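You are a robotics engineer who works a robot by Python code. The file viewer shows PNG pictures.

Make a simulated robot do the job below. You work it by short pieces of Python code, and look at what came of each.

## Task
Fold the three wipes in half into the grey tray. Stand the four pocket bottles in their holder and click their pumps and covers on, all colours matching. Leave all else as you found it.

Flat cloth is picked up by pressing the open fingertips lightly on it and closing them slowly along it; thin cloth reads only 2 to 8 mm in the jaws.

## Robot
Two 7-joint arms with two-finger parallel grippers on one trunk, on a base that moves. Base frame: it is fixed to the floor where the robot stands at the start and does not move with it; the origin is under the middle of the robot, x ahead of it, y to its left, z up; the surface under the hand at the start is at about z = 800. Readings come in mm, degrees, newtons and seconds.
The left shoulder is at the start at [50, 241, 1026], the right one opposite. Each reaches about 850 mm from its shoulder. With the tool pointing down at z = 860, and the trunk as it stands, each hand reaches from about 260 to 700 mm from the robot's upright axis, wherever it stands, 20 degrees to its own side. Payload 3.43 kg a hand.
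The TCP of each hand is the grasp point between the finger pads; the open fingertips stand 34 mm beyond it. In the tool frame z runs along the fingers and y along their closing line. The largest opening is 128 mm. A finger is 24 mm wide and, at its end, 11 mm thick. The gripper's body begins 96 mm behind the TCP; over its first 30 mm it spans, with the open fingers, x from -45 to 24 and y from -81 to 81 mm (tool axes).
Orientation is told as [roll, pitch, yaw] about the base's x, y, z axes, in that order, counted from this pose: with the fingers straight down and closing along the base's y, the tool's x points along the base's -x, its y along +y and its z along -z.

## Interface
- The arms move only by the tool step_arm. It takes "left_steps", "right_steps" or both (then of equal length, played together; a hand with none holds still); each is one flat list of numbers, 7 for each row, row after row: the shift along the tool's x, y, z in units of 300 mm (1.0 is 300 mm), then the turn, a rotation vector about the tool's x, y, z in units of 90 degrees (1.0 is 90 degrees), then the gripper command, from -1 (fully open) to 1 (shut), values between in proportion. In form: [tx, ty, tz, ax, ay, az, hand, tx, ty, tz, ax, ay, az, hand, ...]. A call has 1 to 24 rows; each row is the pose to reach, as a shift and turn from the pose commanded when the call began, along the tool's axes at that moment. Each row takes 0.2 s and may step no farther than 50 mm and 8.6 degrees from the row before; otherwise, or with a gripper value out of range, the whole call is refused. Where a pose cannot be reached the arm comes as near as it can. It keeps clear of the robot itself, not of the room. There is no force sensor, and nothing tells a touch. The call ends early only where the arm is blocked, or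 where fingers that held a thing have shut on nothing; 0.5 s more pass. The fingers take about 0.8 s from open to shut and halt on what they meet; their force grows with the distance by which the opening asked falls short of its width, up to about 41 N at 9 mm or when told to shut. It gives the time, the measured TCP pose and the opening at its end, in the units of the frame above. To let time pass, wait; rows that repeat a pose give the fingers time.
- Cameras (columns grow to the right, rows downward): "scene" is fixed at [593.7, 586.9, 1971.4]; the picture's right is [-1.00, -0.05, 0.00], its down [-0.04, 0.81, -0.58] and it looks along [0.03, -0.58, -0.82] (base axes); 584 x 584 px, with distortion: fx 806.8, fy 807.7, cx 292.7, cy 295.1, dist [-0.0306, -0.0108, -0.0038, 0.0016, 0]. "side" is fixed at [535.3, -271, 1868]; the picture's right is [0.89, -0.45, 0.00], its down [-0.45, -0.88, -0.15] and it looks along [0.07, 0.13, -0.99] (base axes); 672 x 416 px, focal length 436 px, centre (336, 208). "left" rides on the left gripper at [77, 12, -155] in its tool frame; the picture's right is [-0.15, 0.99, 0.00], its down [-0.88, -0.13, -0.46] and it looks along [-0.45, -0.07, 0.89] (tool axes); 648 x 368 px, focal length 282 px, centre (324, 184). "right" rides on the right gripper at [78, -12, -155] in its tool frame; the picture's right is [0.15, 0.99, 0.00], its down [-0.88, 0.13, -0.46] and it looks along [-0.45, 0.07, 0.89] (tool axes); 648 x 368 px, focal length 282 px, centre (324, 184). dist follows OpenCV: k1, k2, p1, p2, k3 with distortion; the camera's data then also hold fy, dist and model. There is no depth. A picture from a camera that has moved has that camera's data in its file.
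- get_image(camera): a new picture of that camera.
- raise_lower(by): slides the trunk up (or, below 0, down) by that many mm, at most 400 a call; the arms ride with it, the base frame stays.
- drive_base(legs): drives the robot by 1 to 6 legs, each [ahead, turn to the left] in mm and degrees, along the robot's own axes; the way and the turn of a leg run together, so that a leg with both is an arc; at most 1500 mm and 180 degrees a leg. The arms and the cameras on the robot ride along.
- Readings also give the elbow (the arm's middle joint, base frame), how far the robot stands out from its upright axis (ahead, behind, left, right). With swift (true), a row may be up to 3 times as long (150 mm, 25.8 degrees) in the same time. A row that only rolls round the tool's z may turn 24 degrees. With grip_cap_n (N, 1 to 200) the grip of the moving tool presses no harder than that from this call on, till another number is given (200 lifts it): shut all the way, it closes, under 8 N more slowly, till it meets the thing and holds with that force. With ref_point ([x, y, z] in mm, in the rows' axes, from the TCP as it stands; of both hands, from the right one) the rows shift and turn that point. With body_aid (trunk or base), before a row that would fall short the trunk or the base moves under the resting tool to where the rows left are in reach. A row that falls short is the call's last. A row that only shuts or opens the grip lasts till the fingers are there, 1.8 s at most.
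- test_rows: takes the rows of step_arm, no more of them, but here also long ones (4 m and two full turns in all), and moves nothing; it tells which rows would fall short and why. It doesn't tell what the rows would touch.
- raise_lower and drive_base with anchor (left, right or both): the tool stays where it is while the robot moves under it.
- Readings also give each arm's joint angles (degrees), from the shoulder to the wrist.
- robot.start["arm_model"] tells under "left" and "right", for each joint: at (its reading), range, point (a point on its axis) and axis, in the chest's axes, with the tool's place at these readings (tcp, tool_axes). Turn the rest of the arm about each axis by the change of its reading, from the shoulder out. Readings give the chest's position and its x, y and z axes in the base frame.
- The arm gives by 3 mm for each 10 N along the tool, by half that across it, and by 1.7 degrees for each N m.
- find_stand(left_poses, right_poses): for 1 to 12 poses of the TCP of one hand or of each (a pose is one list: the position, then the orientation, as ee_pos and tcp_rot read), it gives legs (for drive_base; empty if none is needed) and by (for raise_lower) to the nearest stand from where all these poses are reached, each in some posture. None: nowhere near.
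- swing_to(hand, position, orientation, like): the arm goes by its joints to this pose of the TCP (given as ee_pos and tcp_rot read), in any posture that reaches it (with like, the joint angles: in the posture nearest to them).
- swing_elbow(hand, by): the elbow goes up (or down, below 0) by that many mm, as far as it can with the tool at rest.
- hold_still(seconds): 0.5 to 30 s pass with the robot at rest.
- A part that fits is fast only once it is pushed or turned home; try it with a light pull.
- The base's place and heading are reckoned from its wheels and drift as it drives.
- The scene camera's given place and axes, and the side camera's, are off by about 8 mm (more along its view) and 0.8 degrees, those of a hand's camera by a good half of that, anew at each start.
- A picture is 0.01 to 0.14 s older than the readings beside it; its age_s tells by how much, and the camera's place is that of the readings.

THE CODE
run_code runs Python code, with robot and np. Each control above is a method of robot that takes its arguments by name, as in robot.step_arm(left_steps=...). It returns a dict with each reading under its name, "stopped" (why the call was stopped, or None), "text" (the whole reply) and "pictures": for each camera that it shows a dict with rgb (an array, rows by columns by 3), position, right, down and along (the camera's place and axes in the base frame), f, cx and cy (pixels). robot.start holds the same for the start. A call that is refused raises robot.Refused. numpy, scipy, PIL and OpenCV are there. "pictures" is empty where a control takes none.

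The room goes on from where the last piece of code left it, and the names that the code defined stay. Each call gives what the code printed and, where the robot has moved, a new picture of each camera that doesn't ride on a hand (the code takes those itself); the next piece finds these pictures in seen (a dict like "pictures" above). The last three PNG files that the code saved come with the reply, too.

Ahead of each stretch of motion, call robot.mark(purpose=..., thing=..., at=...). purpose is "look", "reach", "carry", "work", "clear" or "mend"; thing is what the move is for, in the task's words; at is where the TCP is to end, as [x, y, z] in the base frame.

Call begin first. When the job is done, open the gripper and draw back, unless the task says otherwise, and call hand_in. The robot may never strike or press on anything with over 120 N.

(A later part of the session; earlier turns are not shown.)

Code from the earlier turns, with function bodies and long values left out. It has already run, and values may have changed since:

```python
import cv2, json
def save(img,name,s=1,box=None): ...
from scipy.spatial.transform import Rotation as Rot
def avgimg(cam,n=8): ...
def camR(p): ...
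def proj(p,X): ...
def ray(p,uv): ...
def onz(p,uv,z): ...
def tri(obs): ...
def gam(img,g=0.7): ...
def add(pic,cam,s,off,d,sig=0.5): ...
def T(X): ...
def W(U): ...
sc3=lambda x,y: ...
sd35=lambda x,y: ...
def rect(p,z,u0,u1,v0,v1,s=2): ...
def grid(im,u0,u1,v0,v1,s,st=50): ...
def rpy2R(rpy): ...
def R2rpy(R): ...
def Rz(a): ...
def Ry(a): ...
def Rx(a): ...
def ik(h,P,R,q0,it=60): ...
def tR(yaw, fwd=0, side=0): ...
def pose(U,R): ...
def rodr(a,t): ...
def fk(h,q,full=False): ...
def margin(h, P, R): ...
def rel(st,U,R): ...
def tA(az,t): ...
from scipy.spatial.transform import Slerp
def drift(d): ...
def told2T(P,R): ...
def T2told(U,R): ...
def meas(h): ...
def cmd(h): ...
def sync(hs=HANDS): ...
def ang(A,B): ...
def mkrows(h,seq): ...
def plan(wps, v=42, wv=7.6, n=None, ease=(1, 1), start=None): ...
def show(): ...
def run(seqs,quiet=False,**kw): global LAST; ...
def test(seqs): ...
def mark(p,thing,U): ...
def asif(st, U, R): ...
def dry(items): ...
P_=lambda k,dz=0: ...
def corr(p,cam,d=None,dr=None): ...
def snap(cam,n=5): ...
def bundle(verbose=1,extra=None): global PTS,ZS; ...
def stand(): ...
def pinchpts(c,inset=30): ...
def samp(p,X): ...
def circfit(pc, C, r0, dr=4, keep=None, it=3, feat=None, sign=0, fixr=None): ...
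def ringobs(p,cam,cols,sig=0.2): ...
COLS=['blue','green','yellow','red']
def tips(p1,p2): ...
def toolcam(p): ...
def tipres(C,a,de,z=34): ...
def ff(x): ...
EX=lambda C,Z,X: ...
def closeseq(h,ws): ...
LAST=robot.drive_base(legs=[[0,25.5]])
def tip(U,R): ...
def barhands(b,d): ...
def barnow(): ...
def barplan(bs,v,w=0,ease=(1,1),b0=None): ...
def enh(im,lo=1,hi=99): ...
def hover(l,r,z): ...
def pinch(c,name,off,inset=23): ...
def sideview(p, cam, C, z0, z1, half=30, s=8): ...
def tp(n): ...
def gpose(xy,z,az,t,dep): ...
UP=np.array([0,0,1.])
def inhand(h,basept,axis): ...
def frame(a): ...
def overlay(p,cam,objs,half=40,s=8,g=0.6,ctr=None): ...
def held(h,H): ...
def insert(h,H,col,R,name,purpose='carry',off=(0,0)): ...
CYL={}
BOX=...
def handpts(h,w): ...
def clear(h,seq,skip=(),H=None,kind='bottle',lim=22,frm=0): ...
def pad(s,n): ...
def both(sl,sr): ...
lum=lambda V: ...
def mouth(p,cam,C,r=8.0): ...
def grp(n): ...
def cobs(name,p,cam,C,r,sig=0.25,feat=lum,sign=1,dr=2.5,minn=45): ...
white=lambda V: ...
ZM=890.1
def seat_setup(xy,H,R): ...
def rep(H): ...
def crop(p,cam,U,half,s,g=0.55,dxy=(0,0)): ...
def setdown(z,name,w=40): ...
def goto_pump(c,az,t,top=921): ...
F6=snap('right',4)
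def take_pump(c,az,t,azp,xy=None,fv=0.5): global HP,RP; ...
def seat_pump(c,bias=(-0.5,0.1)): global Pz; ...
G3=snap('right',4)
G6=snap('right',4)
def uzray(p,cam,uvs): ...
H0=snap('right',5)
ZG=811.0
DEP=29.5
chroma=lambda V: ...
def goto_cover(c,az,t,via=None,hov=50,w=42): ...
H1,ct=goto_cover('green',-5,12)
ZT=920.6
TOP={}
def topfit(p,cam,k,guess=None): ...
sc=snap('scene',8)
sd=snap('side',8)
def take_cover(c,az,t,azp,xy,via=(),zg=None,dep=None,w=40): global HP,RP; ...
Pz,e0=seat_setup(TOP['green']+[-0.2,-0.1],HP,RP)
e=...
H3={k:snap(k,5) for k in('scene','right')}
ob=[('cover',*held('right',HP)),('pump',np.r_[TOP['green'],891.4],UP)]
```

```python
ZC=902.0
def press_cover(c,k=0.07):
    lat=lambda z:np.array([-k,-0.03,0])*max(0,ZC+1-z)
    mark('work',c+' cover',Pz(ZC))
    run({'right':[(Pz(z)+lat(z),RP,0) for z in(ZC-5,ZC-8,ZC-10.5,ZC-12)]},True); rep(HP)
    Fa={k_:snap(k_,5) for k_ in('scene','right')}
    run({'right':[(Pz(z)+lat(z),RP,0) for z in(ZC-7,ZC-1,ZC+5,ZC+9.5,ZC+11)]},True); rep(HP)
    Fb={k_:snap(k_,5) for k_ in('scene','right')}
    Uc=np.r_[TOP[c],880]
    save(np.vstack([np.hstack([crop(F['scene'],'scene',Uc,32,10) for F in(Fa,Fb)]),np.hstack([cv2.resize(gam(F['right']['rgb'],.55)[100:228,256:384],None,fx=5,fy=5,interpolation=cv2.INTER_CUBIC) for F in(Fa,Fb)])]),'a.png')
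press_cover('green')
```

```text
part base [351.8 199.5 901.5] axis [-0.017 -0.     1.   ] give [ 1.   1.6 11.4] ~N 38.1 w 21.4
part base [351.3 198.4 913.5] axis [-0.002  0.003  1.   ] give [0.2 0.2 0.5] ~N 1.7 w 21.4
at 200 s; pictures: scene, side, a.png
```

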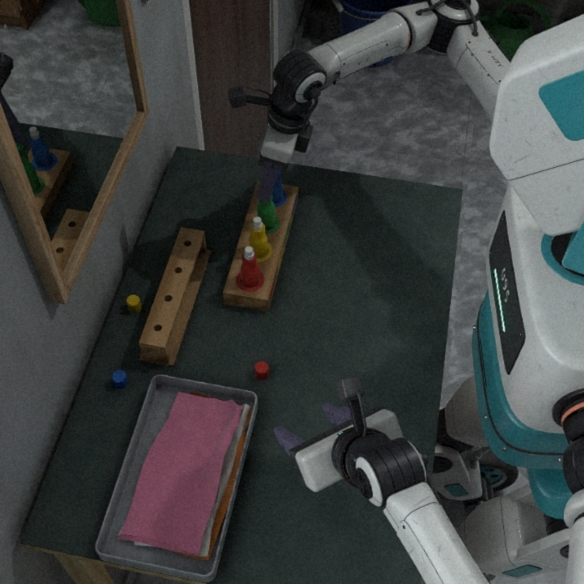

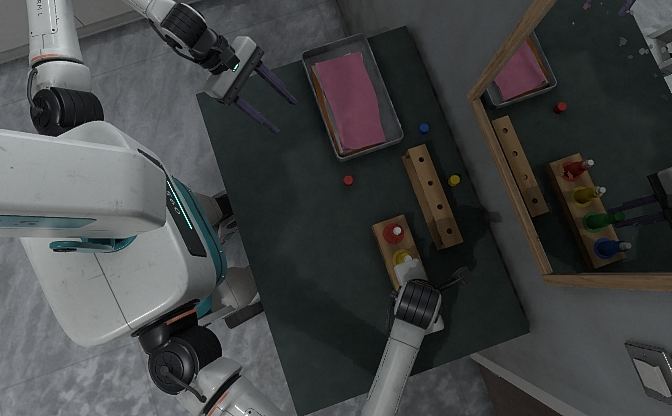

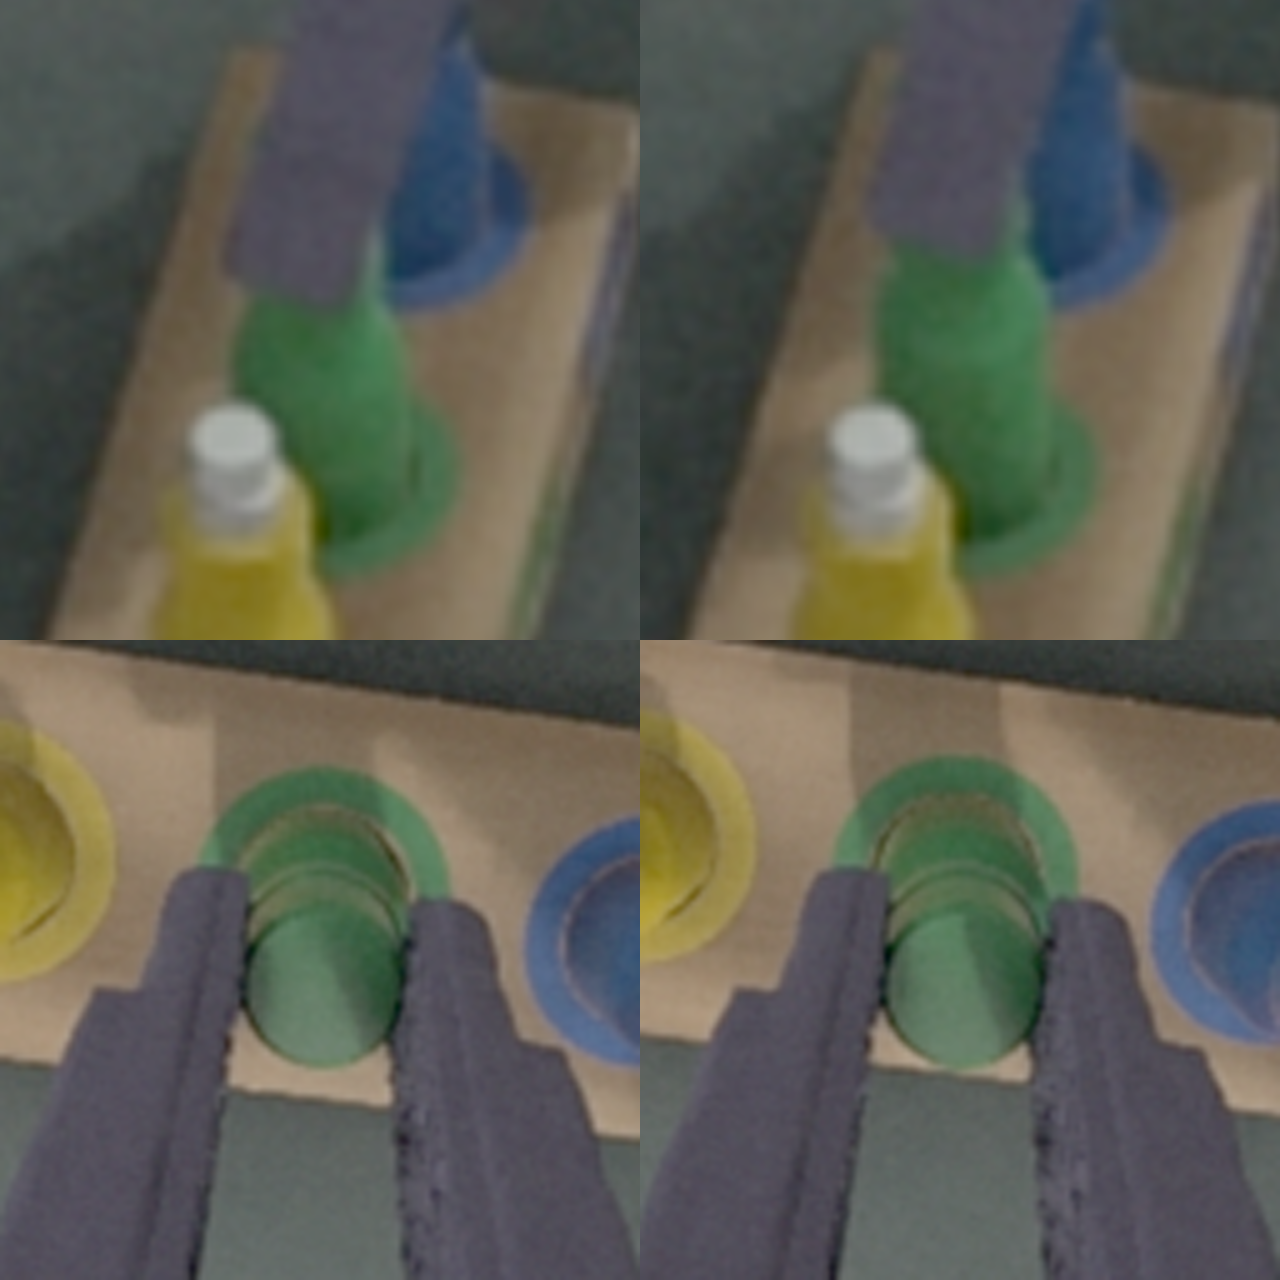

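```python
TOP.update(yellow=np.array([351.6,263.8]),blue=np.array([350.5,132.55]),red=np.array([351.2,329.9]))
setdown(ZC+0.3,'green cover'); CYL['Kgreen']=(*tp('Hgreen')[:2],12.3,891,926)
H4,ct=goto_cover('yellow',2,27,via=(490,365,945),hov=72,w=38)
save(H4['rgb'],'a.png',2); save(overlay(H4,'right',[('cover',np.r_[tp('Cyellow')[:2],799.4],UP)],40,10,0.55),'b.png')
for t in (25,26,27,28):
    g=gpose(ct,813,2,t,DEP); print(t,margin('right',*rel(stand(),*g))); clear('right',[(g[0]+20*UP,g[1],36),(*g,36)],lim=25)
```

```text
right 13 rows; near: {'Bgreen': (20.1, 0), 'Tgreen': (7.3, 0), 'Kgreen': (7.3, 1), 'mirror': (19.6, 12)}
every row is in reach
cover top [543.8 405.4 823.3] 11.64 88 model [543.5 405.  823.3]
25 (np.float64(62.614043491453685), np.float64(40.937645978078635))
right 2 rows; near: {'mirror': (11.5, 1), 'rack': (4.1, 1), 'Cyellow': (5.4, 1), 'wall': (24.5, 1), 'table': (4.9, 1)}
26 (np.float64(66.3364185622396), np.float64(41.5876557458829))
right 2 rows; near: {'mirror': (14.9, 1), 'rack': (3.0, 1), 'Cyellow': (5.4, 1), 'table': (4.7, 1)}
27 (np.float64(70.00069667528749), np.float64(42.20589569382349))
right 2 rows; near: {'mirror': (18.3, 1), 'rack': (2.0, 1), 'Cyellow': (5.4, 1), 'table': (4.5, 1)}
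28 (np.float64(73.60456194270728), np.float64(42.79442939092668))
right 2 rows; near: {'mirror': (20.1, 0), 'rack': (0.9, 1), 'Cyellow': (5.4, 1), 'table': (4.4, 1)}
at 204 s; pictures: scene, side, a.png, b.png
```

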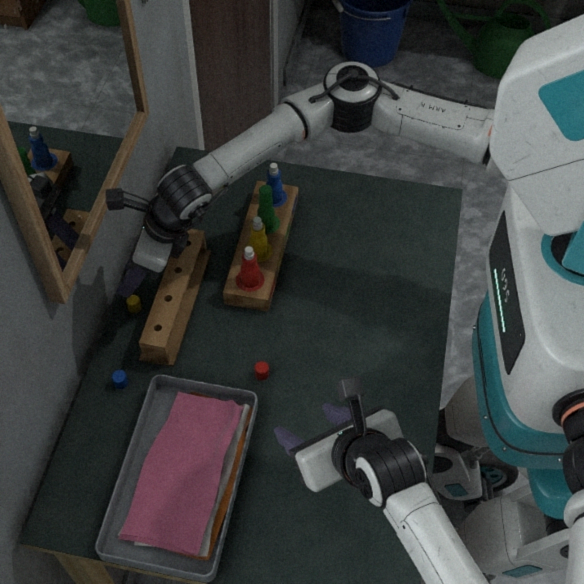

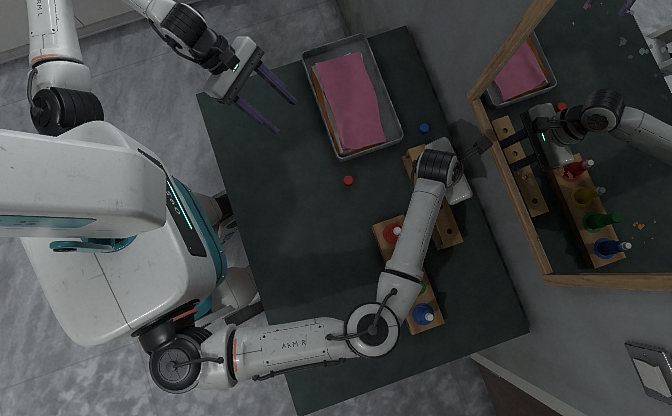

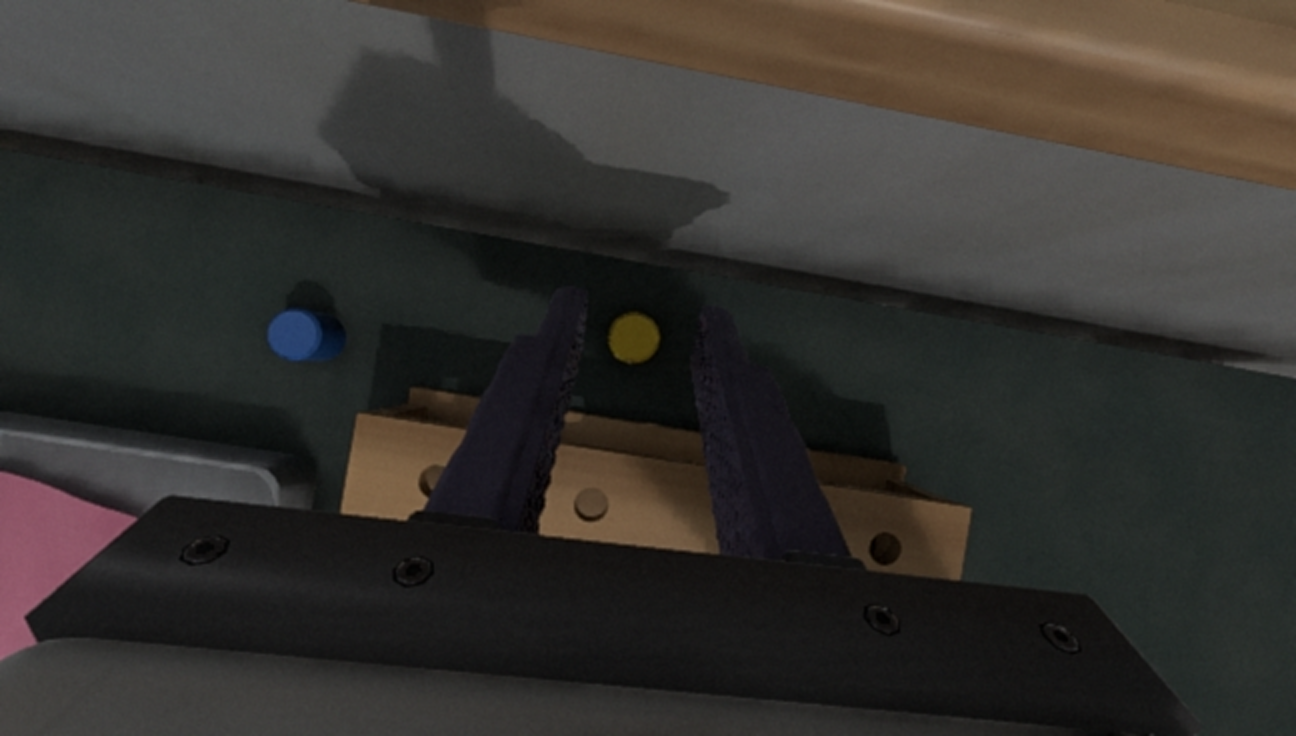

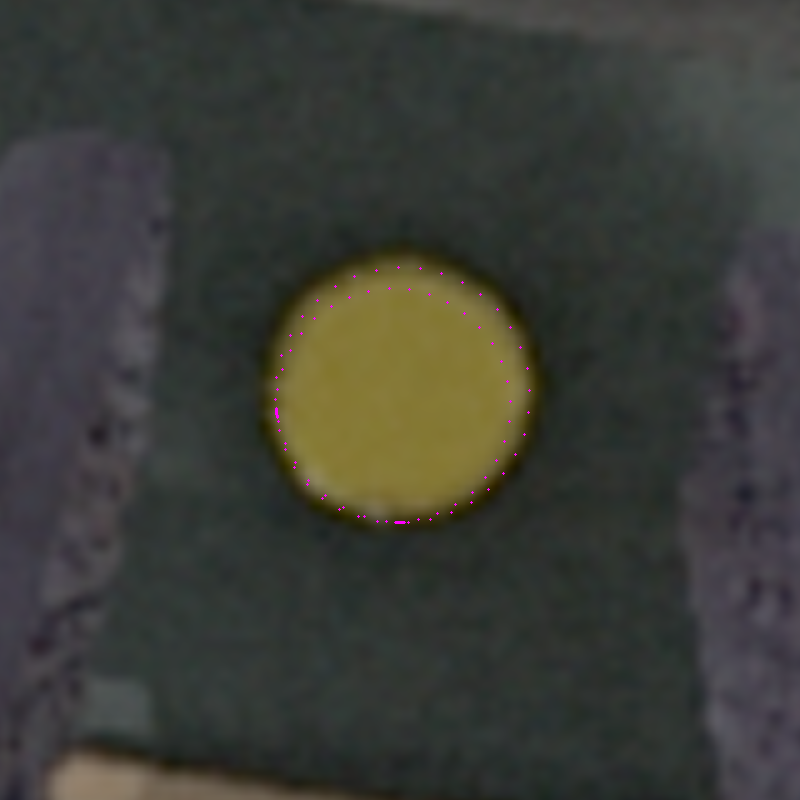

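```python
BOX['rack']=(451,495.5,256,507,799,860); BOX['rackbase']=(444,503,256,507,799,807)
H5=take_cover('yellow',1,27,5,(ct+tp('Cyellow'))/2,via=[(505,375,4),(420,285,10)],zg=813,w=38)
```

```text
right 8 rows; near: {'Cyellow': (7.0, 6), 'rack': (9.3, 6), 'table': (4.5, 6)}
w 21.9
(array([-6.01144126,  0.        , 41.2290903 ]), array([ 0.45190914, -0.00054694, -0.89206381]))
right 15 rows; near: {'Tyellow': (15.6, 14)}
every row is in reach
part base [351.7 264.4 936.8] axis [-0. -0.  1.] give [0.2 0.7 0.3] ~N 0.9 w 21.9
blue (array([350.62, 132.38]), 6.69, 88)
red (array([351.38, 330.04]), 6.29, 76)
at 210 s; pictures: scene, side, a.png, b.png
```

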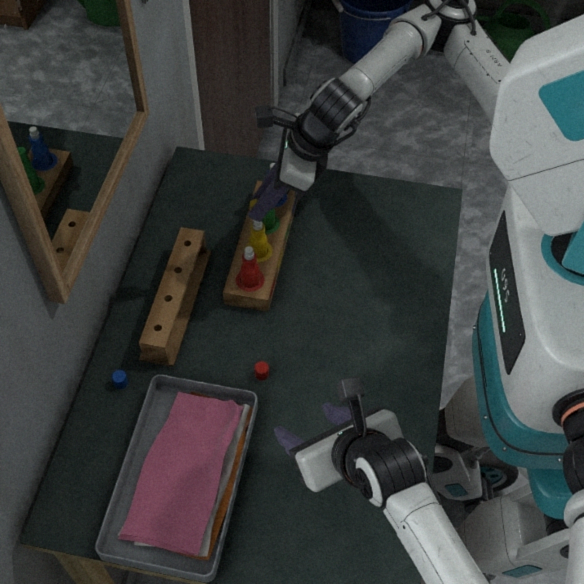

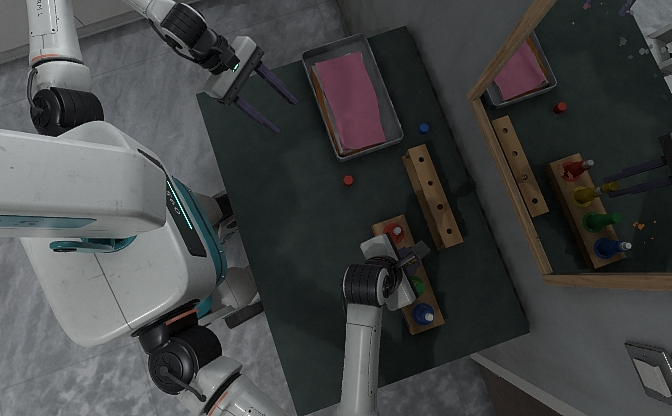

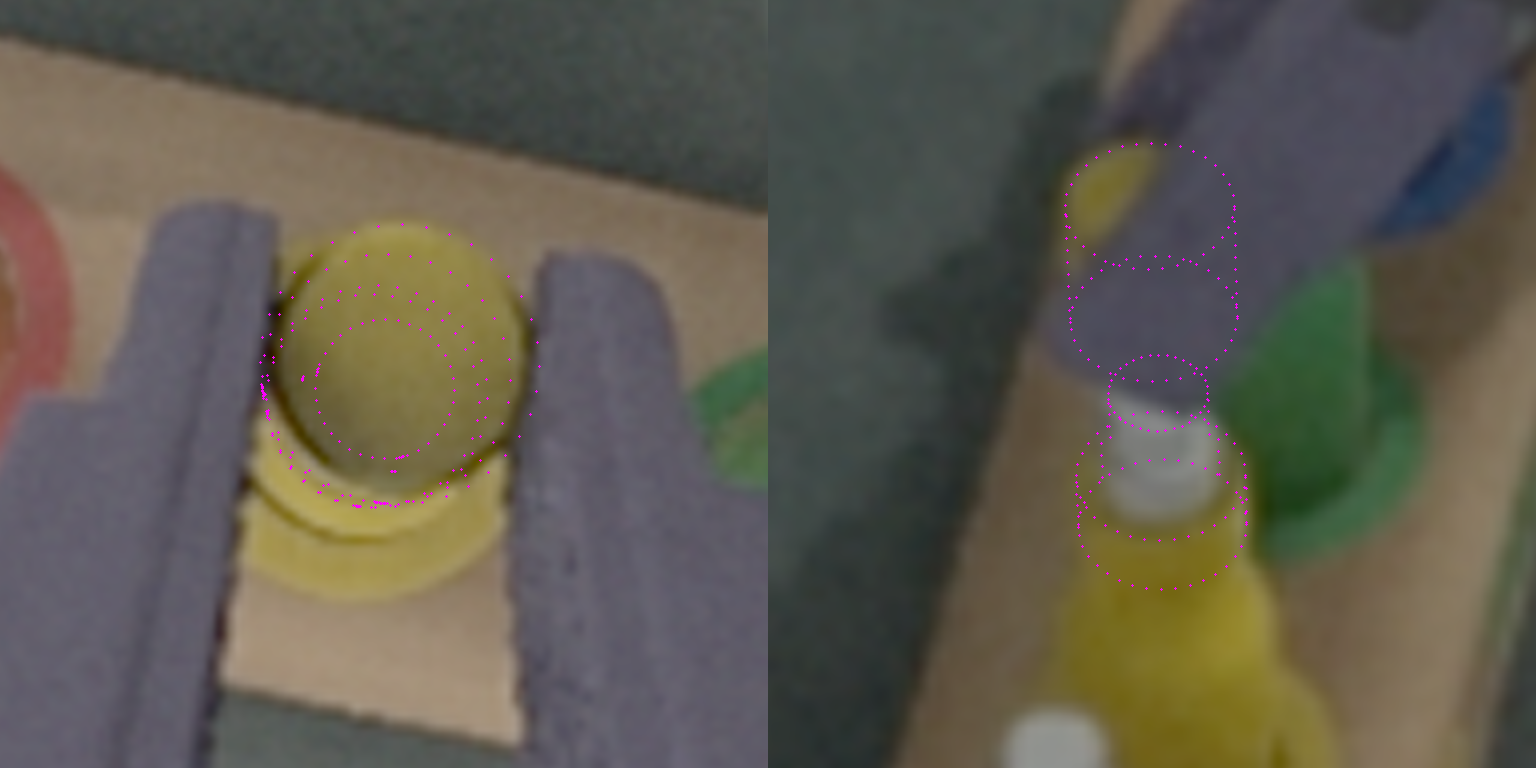

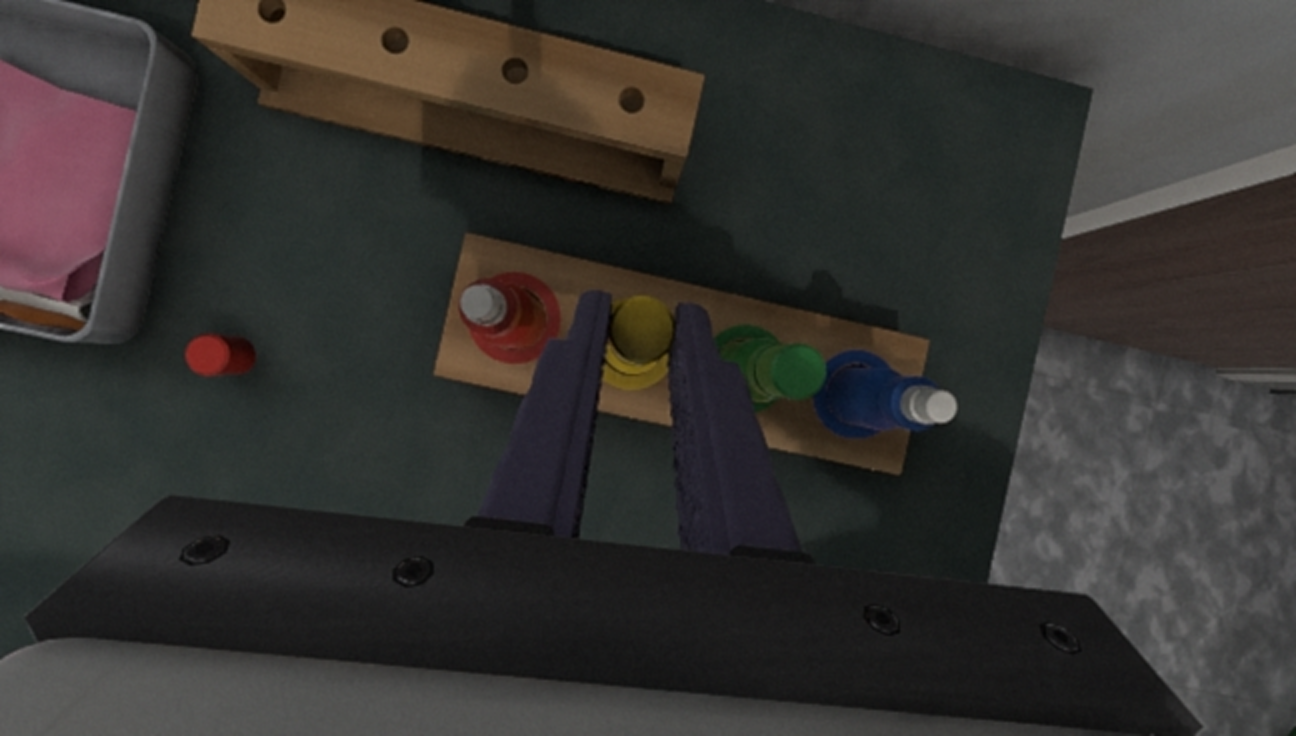

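```python
print(cmd('right')[0], meas('right')[0], HP, TOP)
rep(HP)
p=snap('right',3)
save(p['rgb'],'a.png',2)
```

```text
[338.28946217 262.63547883 976.06452566] [338.4543766  263.28654893 976.33420602] (array([-6.01144126,  0.        , 41.2290903 ]), array([ 0.45190914, -0.00054694, -0.89206381])) {'green': array([351.33, 198.82]), 'yellow': array([351.6, 263.8]), 'blue': array([350.5 , 132.55]), 'red': array([351.2, 329.9])}
part base [351.7 264.4 936.8] axis [-0. -0.  1.] give [0.2 0.7 0.3] ~N 0.9 w 21.9
at 210 s; pictures: a.png
```

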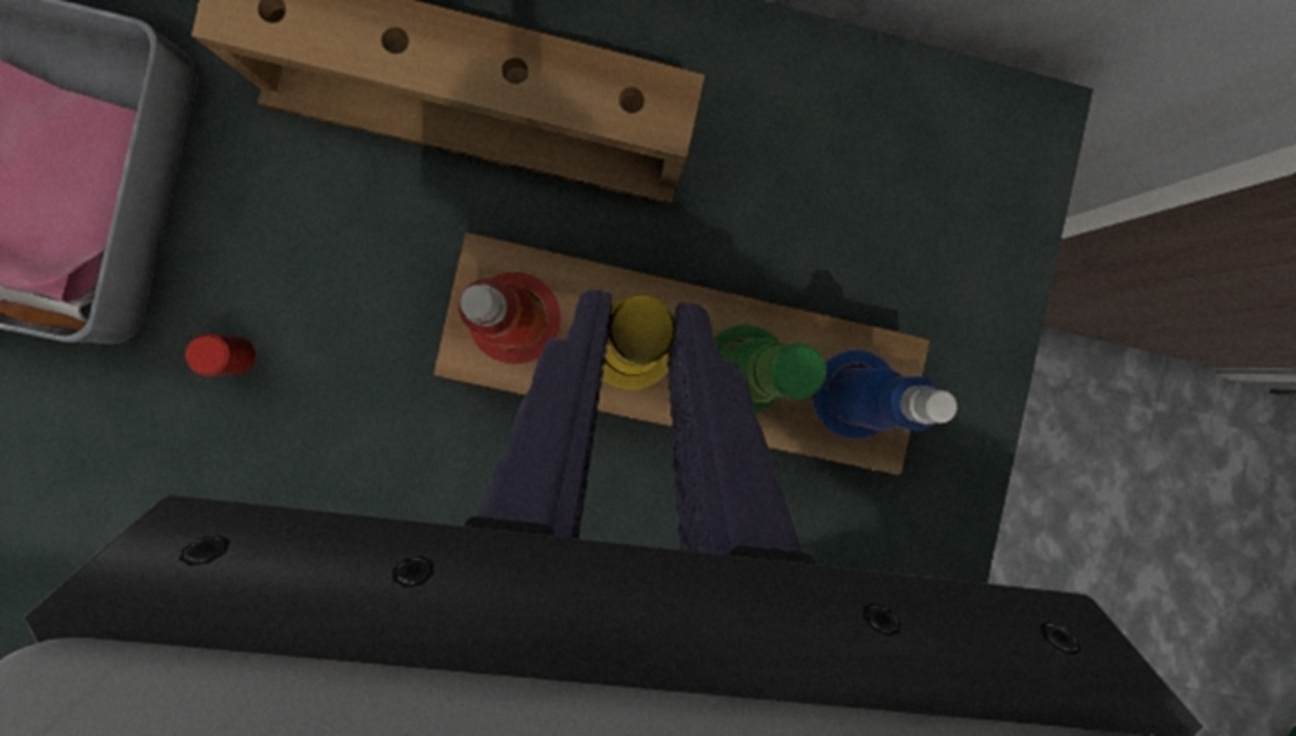

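```python
c='yellow'
Pz,e0=seat_setup(TOP[c]+[-0.2,-0.1],HP,RP)
mark('work',c+' cover',Pz(902))
run({'right':[(Pz(z),RP,0) for z in (932,926,921.5,918,915)]},True)
B,e=rep(HP)
if e[2]-e0[2]<1.2:
    run({'right':[(Pz(z),RP,0) for z in (912,909,906,903.5,901.5,900)]},True); rep(HP)
F={k:snap(k,5) for k in ('scene','right')}
ob=[('cover',*held('right',HP))]
save(np.hstack([overlay(F['right'],'right',ob,48,8,0.5,held('right',HP)[0]-5*UP),overlay(F['scene'],'scene',ob,32,12,0.6,held('right',HP)[0]-5*UP)]),'a.png')
```

```text
part base [351.7 263.5 914.8] axis [0.002 0.    1.   ] give [ 0.7  0.4 -0.1] ~N -0.4 w 21.9
part base [351.8 263.9 902.5] axis [-0.005 -0.002  1.   ] give [0.5 0.8 2.5] ~N 8.2 w 21.9
at 213 s; pictures: scene, side, a.png
```

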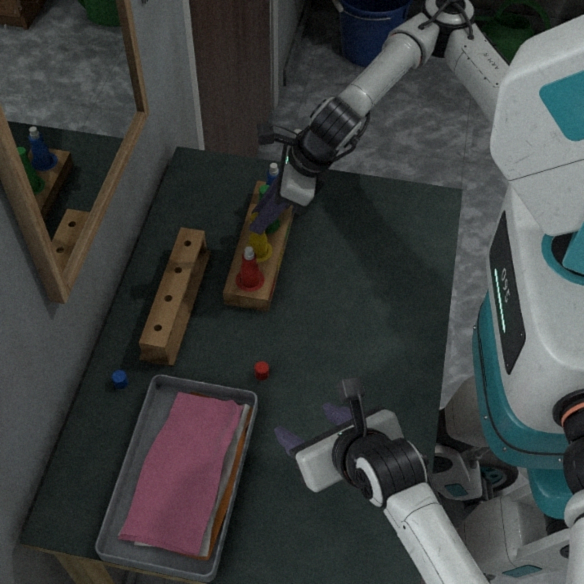

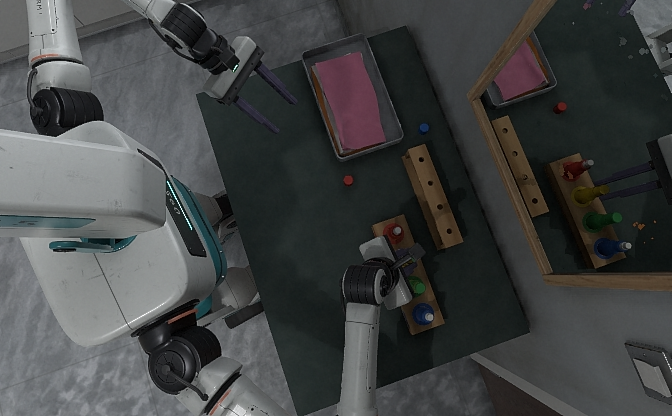

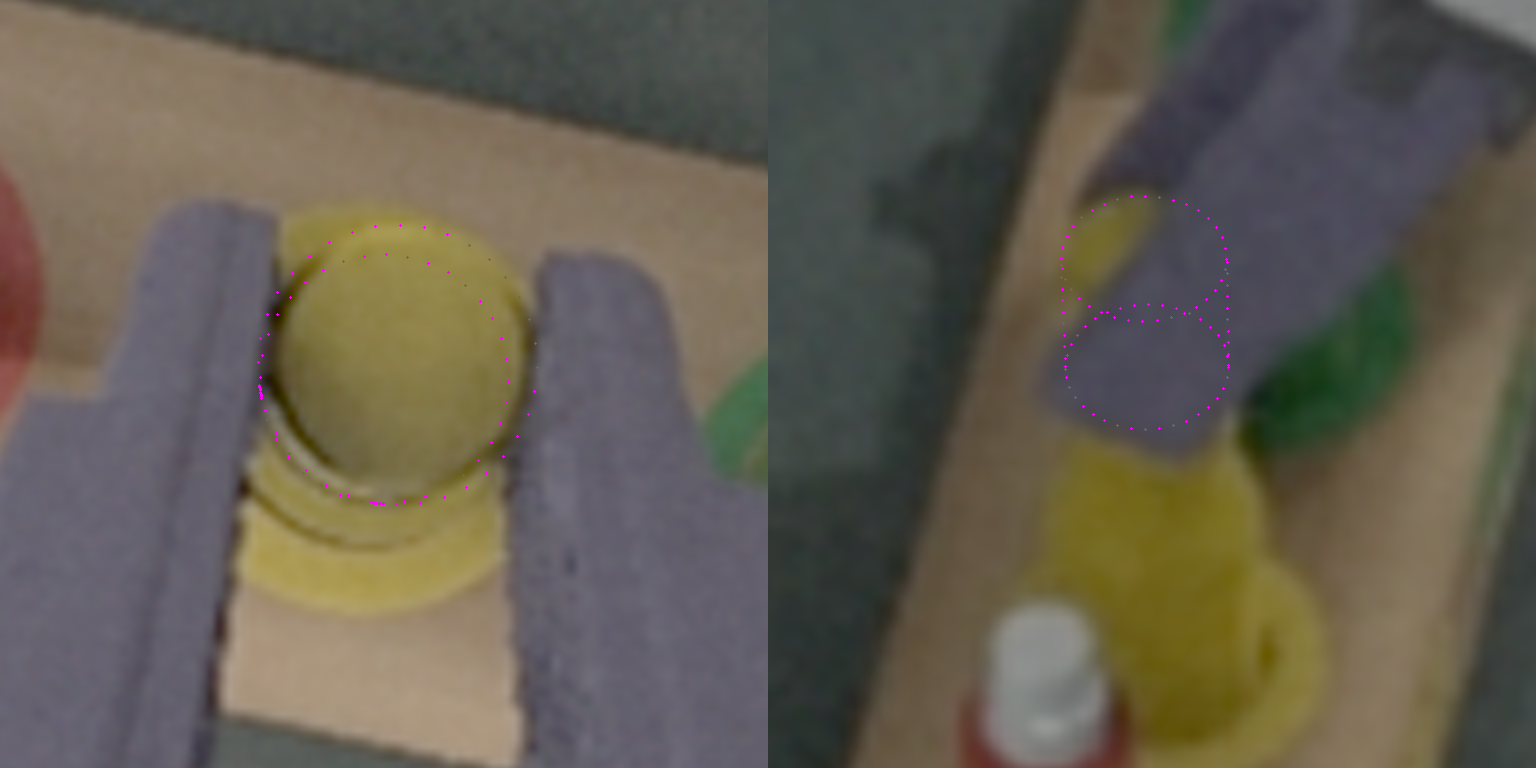

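```python
press_cover('yellow',0.17)
```

```text
part base [351.1 264.1 901.2] axis [-0.024 -0.004  1.   ] give [ 1.2  1.3 10.9] ~N 36.2 w 21.9
part base [351.4 263.7 912.5] axis [-0.002 -0.     1.   ] give [ 0.2  0.7 -0.5] ~N -1.8 w 21.9
at 215 s; pictures: scene, side, a.png
```

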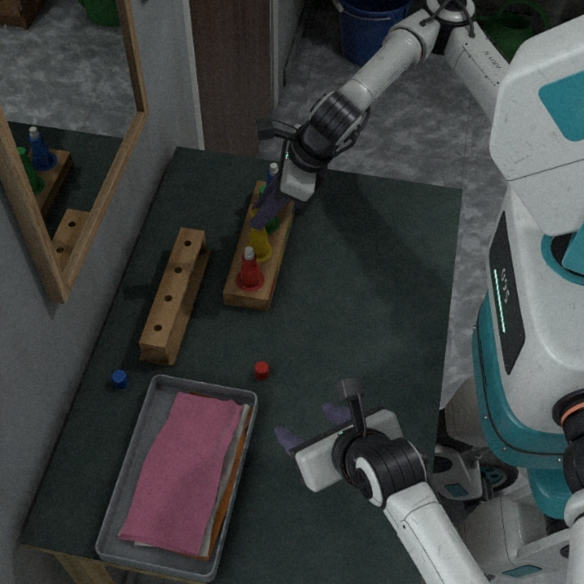

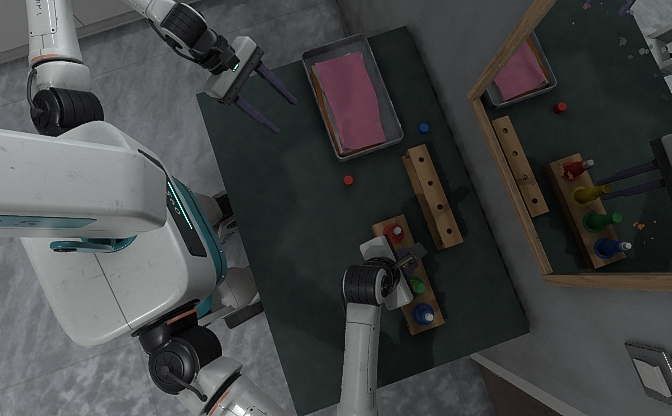

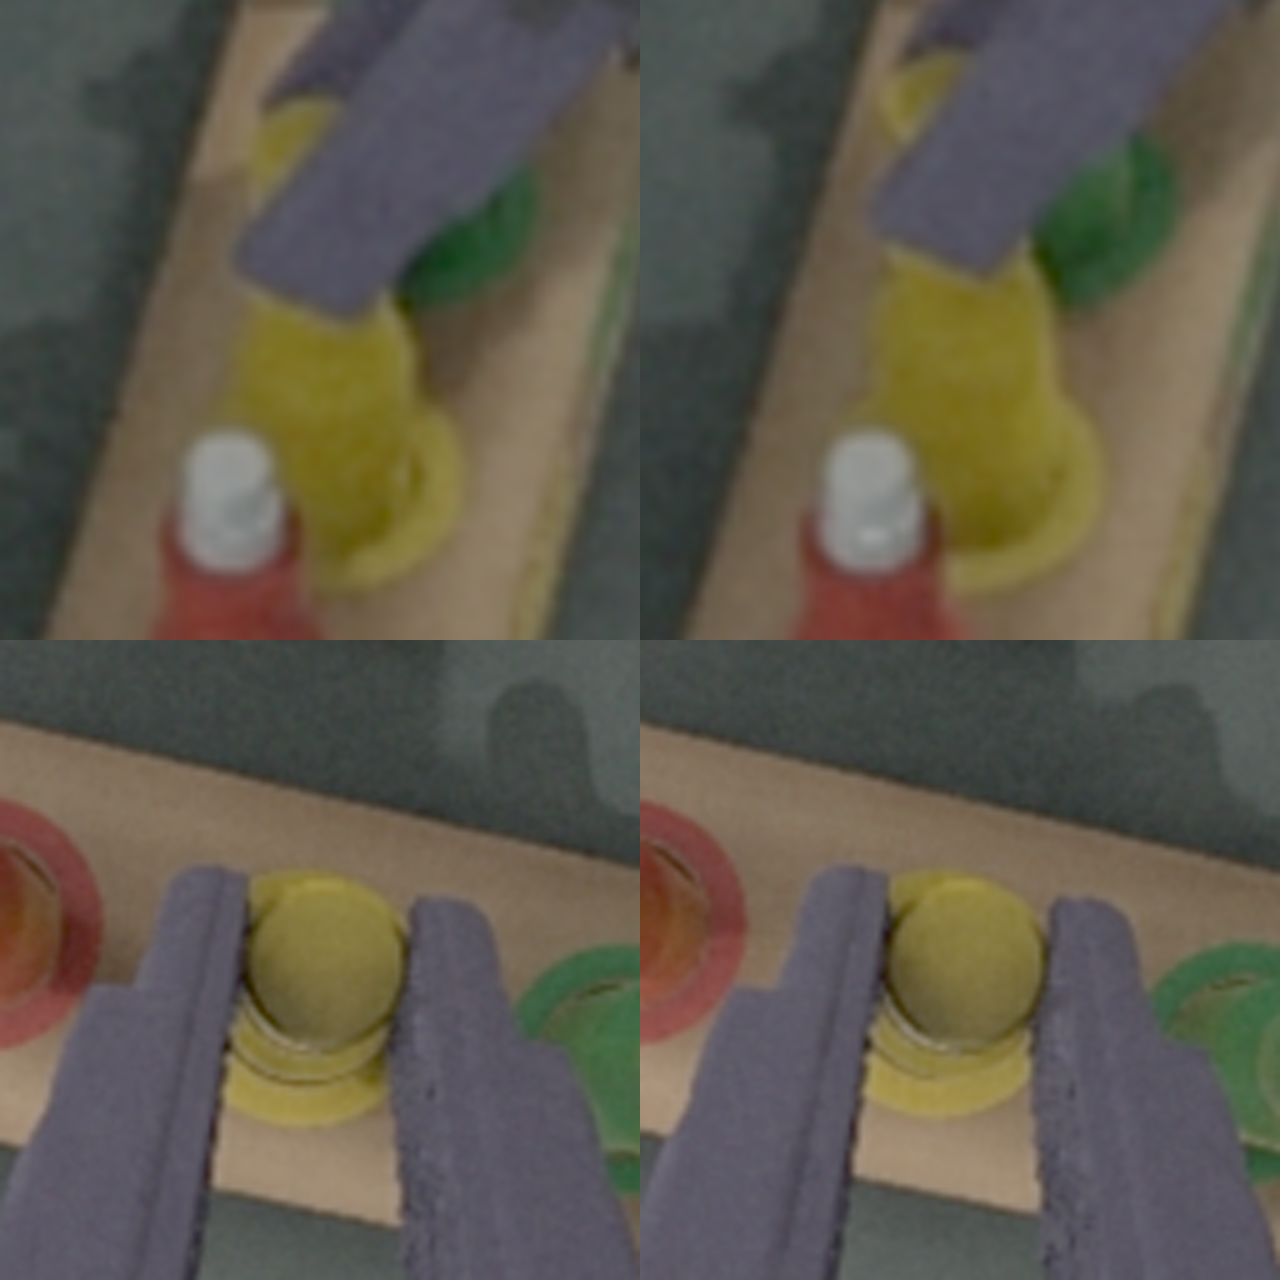

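```python
setdown(ZC+0.3,'yellow cover')
CYL['Kyellow']=(*tp('Hyellow')[:2],12.3,891,926)
print(CYL); print(BOX); print(ZG,DEP)
print(tp('Cblue'),tp('Cred'))
F={k:snap(k,5) for k in ('scene','right')}
save(F['right']['rgb'],'a.png',2)
```

```text
{'Bblue': (np.float64(351.29366691207923), np.float64(131.74953118976475), 16, 807, 891), 'Cblue': (np.float64(520.0821043611262), np.float64(553.723942422058), 12, 799, 823), 'Bgreen': (np.float64(351.6771551348876), np.float64(197.76642968401302), 16, 807, 891), 'Byellow': (np.float64(351.79544184190485), np.float64(263.8050814993632), 16, 807, 891), 'Bred': (np.float64(351.92625074440895), np.float64(329.51447713408936), 16, 807, 891), 'Cred': (np.float64(295.786113053509), np.float64(491.54066299172916), 12, 799, 823), 'Tyellow': (np.float64(351.79544184190485), np.float64(263.8050814993632), 12.3, 891, 921), 'Tblue': (np.float64(351.48232754667225), np.float64(131.8509195435052), 12.3, 891, 921), 'Tred': (np.float64(352.0453925160759), np.float64(329.6525863360489), 12.3, 891, 921), 'Tgreen': (np.float64(351.8474868165854), np.float64(197.87974012398362), 12.3, 891, 921), 'Kgreen': (np.float64(351.8474868165854), np.float64(197.87974012398362), 12.3, 891, 926), 'Kyellow': (np.float64(351.79544184190485), np.float64(263.8050814993632), 12.3, 891, 926)}
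{'holder': (311, 392, 95, 366, 799, 835.6), 'rack': (451, 495.5, 256, 507, 799, 860), 'tray': (289, 464, 542, 842, 799, 830), 'wall': (583, 900, -400, 1200, 0, 2000), 'mirror': (570, 600, -200, 545, 985, 1800), 'table': (0, 583, 0, 841, 760, 799), 'rackbase': (444, 503, 256, 507, 799, 807)}
811.0 29.5
[520.23940445 553.93311638 822.85912459] [296.02283526 491.52629529 822.45060643]
at 216 s; pictures: scene, side, a.png
```

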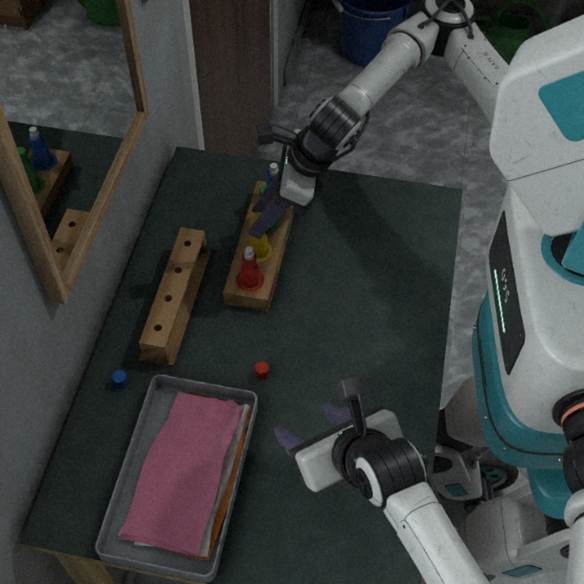

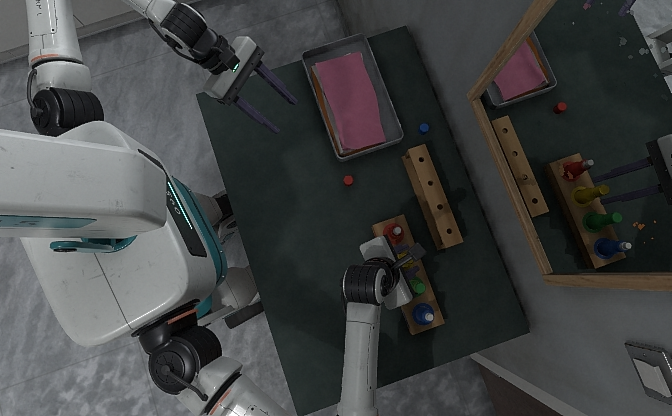

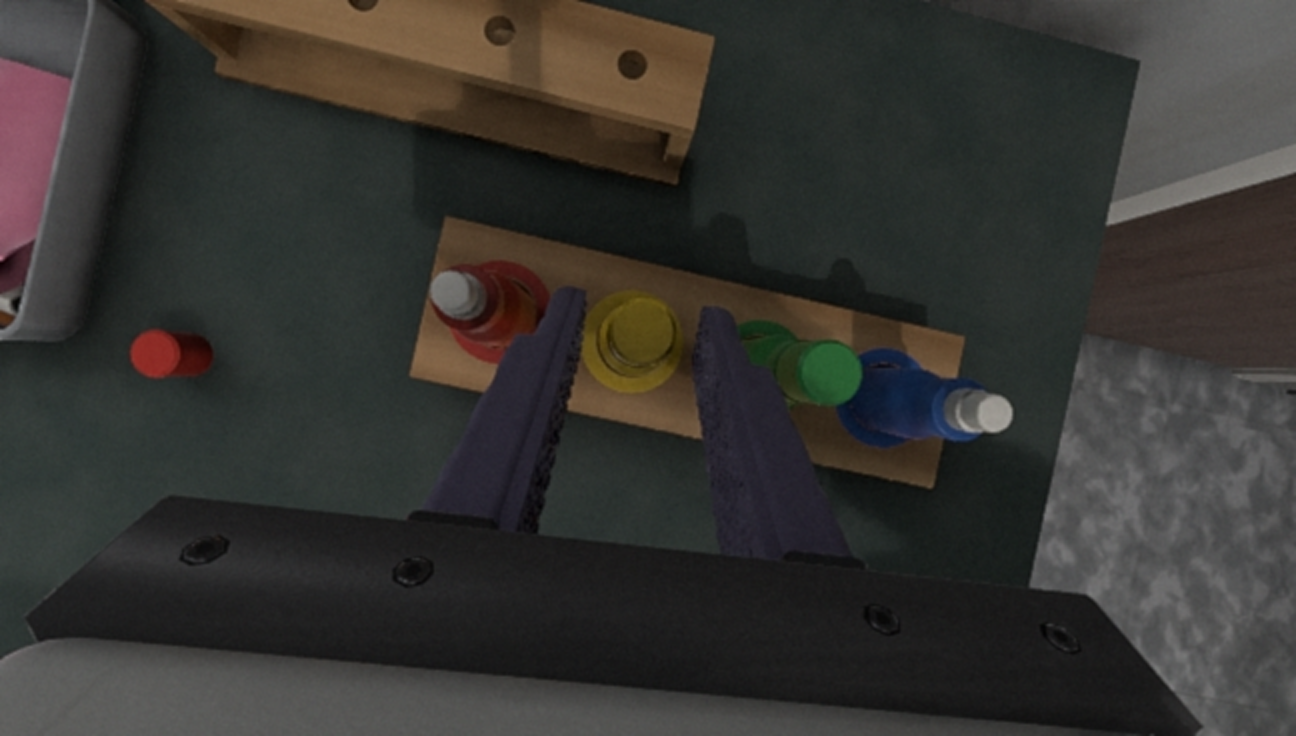

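```python
def plan_cover(c,az,t,via,hov,w,zg):
    Ur,Rr_=cmd('right'); g=gpose(tp('C'+c),ZG,az,t,DEP); zt=926+34+20
    mid=np.array(via,float)
    s=plan({'right':[(np.r_[Ur[:2],zt-6],Rr_,40),(np.r_[Ur[:2]*.6+mid[:2]*.4,zt+4],Slerp([0,1],Rot.from_matrix([Rr_,g[1]]))(.45).as_matrix(),w),(mid,g[1],w),(g[0]+[-1,0,hov],g[1],w)]},v=[20,32,36,26])
    g2=gpose(tp('C'+c),zg,az,t,DEP)
    s['right'].append((g2[0]+30*UP,g2[1],w)); s['right'].append((*g2,w))
    nb=clear('right',s['right'],lim=30); rr=test(s); print(az,t,g2[0].round(1),rr['text'][:300])
for az,t in ((0,27),(10,27),(20,27),(10,32),(25,32)):
    plan_cover('blue',az,t,(470,510,950),65,38,813)
print(LAST.get('right_elbow'),LAST.get('left_elbow'),[k for k in LAST])
```

```text
right 17 rows; near: {'Bgreen': (25.5, 0), 'Byellow': (18.6, 0), 'Bred': (28.5, 0), 'Tyellow': (7.0, 0), 'Tred': (23.0, 0), 'Tgreen': (21.7, 0), 'Kgreen': (19.5, 0), 'Kyellow': (7.0, 0), 'rack': (6.1, 16), 'Cblue': (6.8, 16), 'table': (4.5, 16), 'rackbase': (18.0, 16)}
every row is in reach
0 27 [506.8 553.9 839.3] every row is in reach
right 17 rows; near: {'Bgreen': (25.5, 0), 'Byellow': (18.6, 0), 'Bred': (28.5, 0), 'Tyellow': (7.0, 0), 'Tred': (23.0, 0), 'Tgreen': (21.7, 0), 'Kgreen': (19.4, 0), 'Kyellow': (7.0, 0), 'rack': (1.5, 16), 'Cblue': (6.8, 16), 'table': (4.5, 16), 'rackbase': (18.8, 16), 'tray': (25.4, 16)}
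every row is in reach
10 27 [507.1 551.6 839.3] every row is in reach
right 17 rows; near: {'Bgreen': (25.5, 0), 'Byellow': (18.6, 0), 'Bred': (28.5, 0), 'Tyellow': (7.0, 0), 'Tred': (23.0, 0), 'Tgreen': (21.7, 0), 'Kgreen': (19.4, 0), 'Kyellow': (7.0, 0), 'rack': (3.3, 16), 'Cblue': (6.9, 16), 'table': (4.5, 16), 'tray': (20.9, 16), 'rackbase': (21.1, 16)}
every row is in reach
20 27 [507.7 549.4 839.3] every row is in reach
right 17 rows; near: {'Bgreen': (25.5, 0), 'Byellow': (18.6, 0), 'Bred': (28.5, 0), 'Tyellow': (7.0, 0), 'Tred': (23.0, 0), 'Tgreen': (21.7, 0), 'Kgreen': (19.4, 0), 'Kyellow': (7.0, 0), 'rack': (0.0, 16), 'Cblue': (6.8, 16), 'table': (3.8, 16), 'rackbase': (18.2, 16), 'tray': (21.8, 16)}
every row is in reach
10 32 [504.8 551.2 838. ] every row is in reach
right 17 rows; near: {'Bgreen': (25.5, 0), 'Byellow': (18.6, 0), 'Bred': (28.5, 0), 'Tyellow': (7.0, 0), 'Tred': (23.0, 0), 'Tgreen': (21.7, 0), 'Kgreen': (19.4, 0), 'Kyellow': (7.0, 0), 'rack': (1.9, 16), 'Cblue': (6.9, 16), 'tray': (16.3, 16), 'table': (3.8, 16), 'rackbase': (21.9, 16)}
every row is in reach
25 32 [506.1 547.3 838. ] every row is in reach
[391.0, -553.0, 1155.0] [332.0, 491.0, 1180.0] ['stopped', 'text', 't', 'left_ee_pos', 'left_tcp_rot', 'left_width', 'left_joint angles', 'left_elbow', 'right_ee_pos', 'right_tcp_rot', 'right_width', 'right_joint angles', 'right_elbow', "right joints allow a turn about the tool's z of", 'trunk travel left (down, up)', 'robot x, y, heading', 'stands out', 'chest position', 'chest axes', 'pictures']
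at 216 s; pictures: scene, side
```

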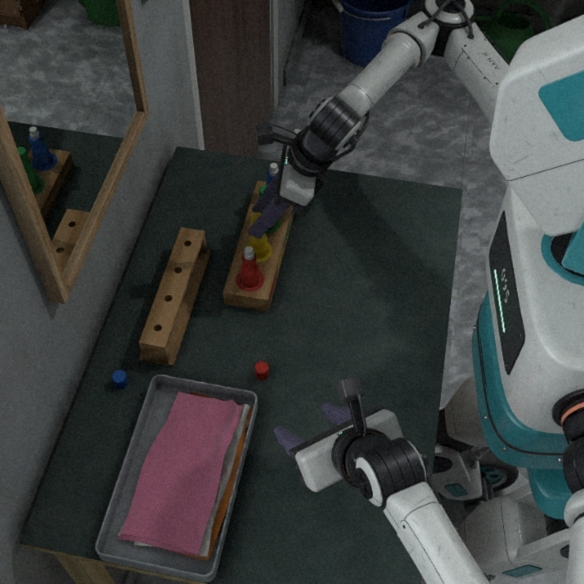

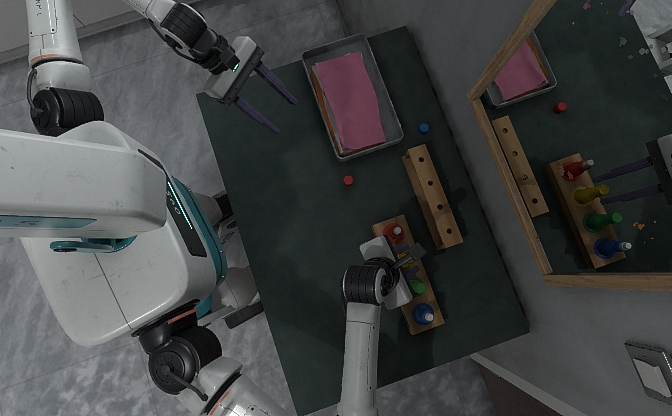

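```python
for az,t in ((-8,27),(-15,27),(-8,23),(-15,23),(-20,25),(0,22)):
    plan_cover('blue',az,t,(470,530,955),65,38,813)
```

```text
right 17 rows; near: {'Bgreen': (25.5, 0), 'Byellow': (18.6, 0), 'Bred': (28.5, 0), 'Tyellow': (7.0, 0), 'Tred': (23.0, 3), 'Tgreen': (21.7, 0), 'Kgreen': (19.5, 0), 'Kyellow': (7.0, 0), 'rack': (11.7, 16), 'Cblue': (6.8, 16), 'table': (4.5, 16), 'rackbase': (19.0, 16), 'tray': (28.5, 16)}
every row is in reach
-8 27 [507.  555.8 839.3] every row is in reach
right 17 rows; near: {'Bgreen': (25.5, 0), 'Byellow': (18.7, 0), 'Bred': (28.5, 0), 'Tyellow': (7.0, 0), 'Tred': (23.0, 3), 'Tgreen': (21.7, 0), 'Kgreen': (19.5, 0), 'Kyellow': (7.0, 0), 'rack': (15.8, 16), 'Cblue': (6.8, 16), 'table': (4.5, 16), 'rackbase': (19.8, 16), 'tray': (26.1, 16)}
every row is in reach
-15 27 [507.3 557.4 839.3] every row is in reach
right 17 rows; near: {'Bgreen': (25.5, 0), 'Byellow': (18.6, 0), 'Bred': (28.5, 0), 'Tyellow': (7.0, 0), 'Tred': (22.9, 3), 'Tgreen': (21.7, 0), 'Kgreen': (19.5, 0), 'Kyellow': (7.0, 0), 'rack': (11.9, 16), 'Cblue': (6.8, 16), 'mirror': (29.3, 16), 'table': (5.2, 16), 'rackbase': (18.9, 16)}
every row is in reach
-8 23 [508.8 555.5 840.2] every row is in reach
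right 17 rows; near: {'Bgreen': (25.5, 0), 'Byellow': (18.7, 0), 'Bred': (28.5, 0), 'Tyellow': (7.0, 0), 'Tred': (23.0, 3), 'Tgreen': (21.7, 0), 'Kgreen': (19.5, 0), 'Kyellow': (7.0, 0), 'rack': (15.8, 16), 'Cblue': (6.8, 16), 'mirror': (29.9, 16), 'table': (5.2, 16), 'rackbase': (19.8, 16), 'tray': (28.6, 16)}
right hand would fall short: row 15, 16, 17 (row 15: the arm would meet the robot's body; short by 4.0 mm and 0.0 degrees; no clear posture reaches the last pose from here; it does with the base 100.0 mm ahead and 0.0 to the left; it does with the tool turned by [5.0, -14.0, 4.0] degrees about the base axes; with body_aid the robot looks for a place from which the rows are in reach)
-15 23 [509.1 556.9 840.2] right hand would fall short: row 15, 16, 17 (row 15: the arm would meet the robot's body; short by 4.0 mm and 0.0 degrees; no clear posture reaches the last pose from here; it does with the base 100.0 mm ahead and 0.0 to the left; it does with the tool turned by [5.0, -14.0, 4.0] degrees about the b
right 17 rows; near: {'Bgreen': (25.5, 0), 'Byellow': (18.7, 0), 'Bred': (28.5, 0), 'Tyellow': (7.0, 0), 'Tred': (23.0, 3), 'Tgreen': (21.7, 0), 'Kgreen': (19.5, 0), 'Kyellow': (7.0, 0), 'rack': (16.6, 16), 'Cblue': (6.8, 16), 'table': (4.9, 16), 'rackbase': (20.2, 16), 'tray': (25.2, 16)}
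right hand would fall short: row 15, 16, 17 (row 15: the arm is stretched; short by 11.0 mm and 0.0 degrees; no clear posture reaches the last pose from here; it does with the base 100.0 mm ahead and 0.0 to the left; it does with the tool turned by [4.0, -14.0, 5.0] degrees about the base axes; with body_aid the robot looks for a place from which the rows are in reach)
-20 25 [508.5 558.2 839.7] right hand would fall short: row 15, 16, 17 (row 15: the arm is stretched; short by 11.0 mm and 0.0 degrees; no clear posture reaches the last pose from here; it does with the base 100.0 mm ahead and 0.0 to the left; it does with the tool turned by [4.0, -14.0, 5.0] degrees about the base axes; with
right 17 rows; near: {'Bgreen': (25.5, 0), 'Byellow': (18.6, 0), 'Bred': (28.5, 0), 'Tyellow': (7.0, 0), 'Tred': (22.9, 3), 'Tgreen': (21.7, 0), 'Kgreen': (19.5, 0), 'Kyellow': (7.0, 0), 'rack': (7.5, 16), 'mirror': (25.4, 16), 'Cblue': (6.8, 16), 'table': (5.3, 16), 'rackbase': (18.1, 16)}
every row is in reach
0 22 [509.2 553.9 840.4] every row is in reach
at 216 s; pictures: scene, side
```

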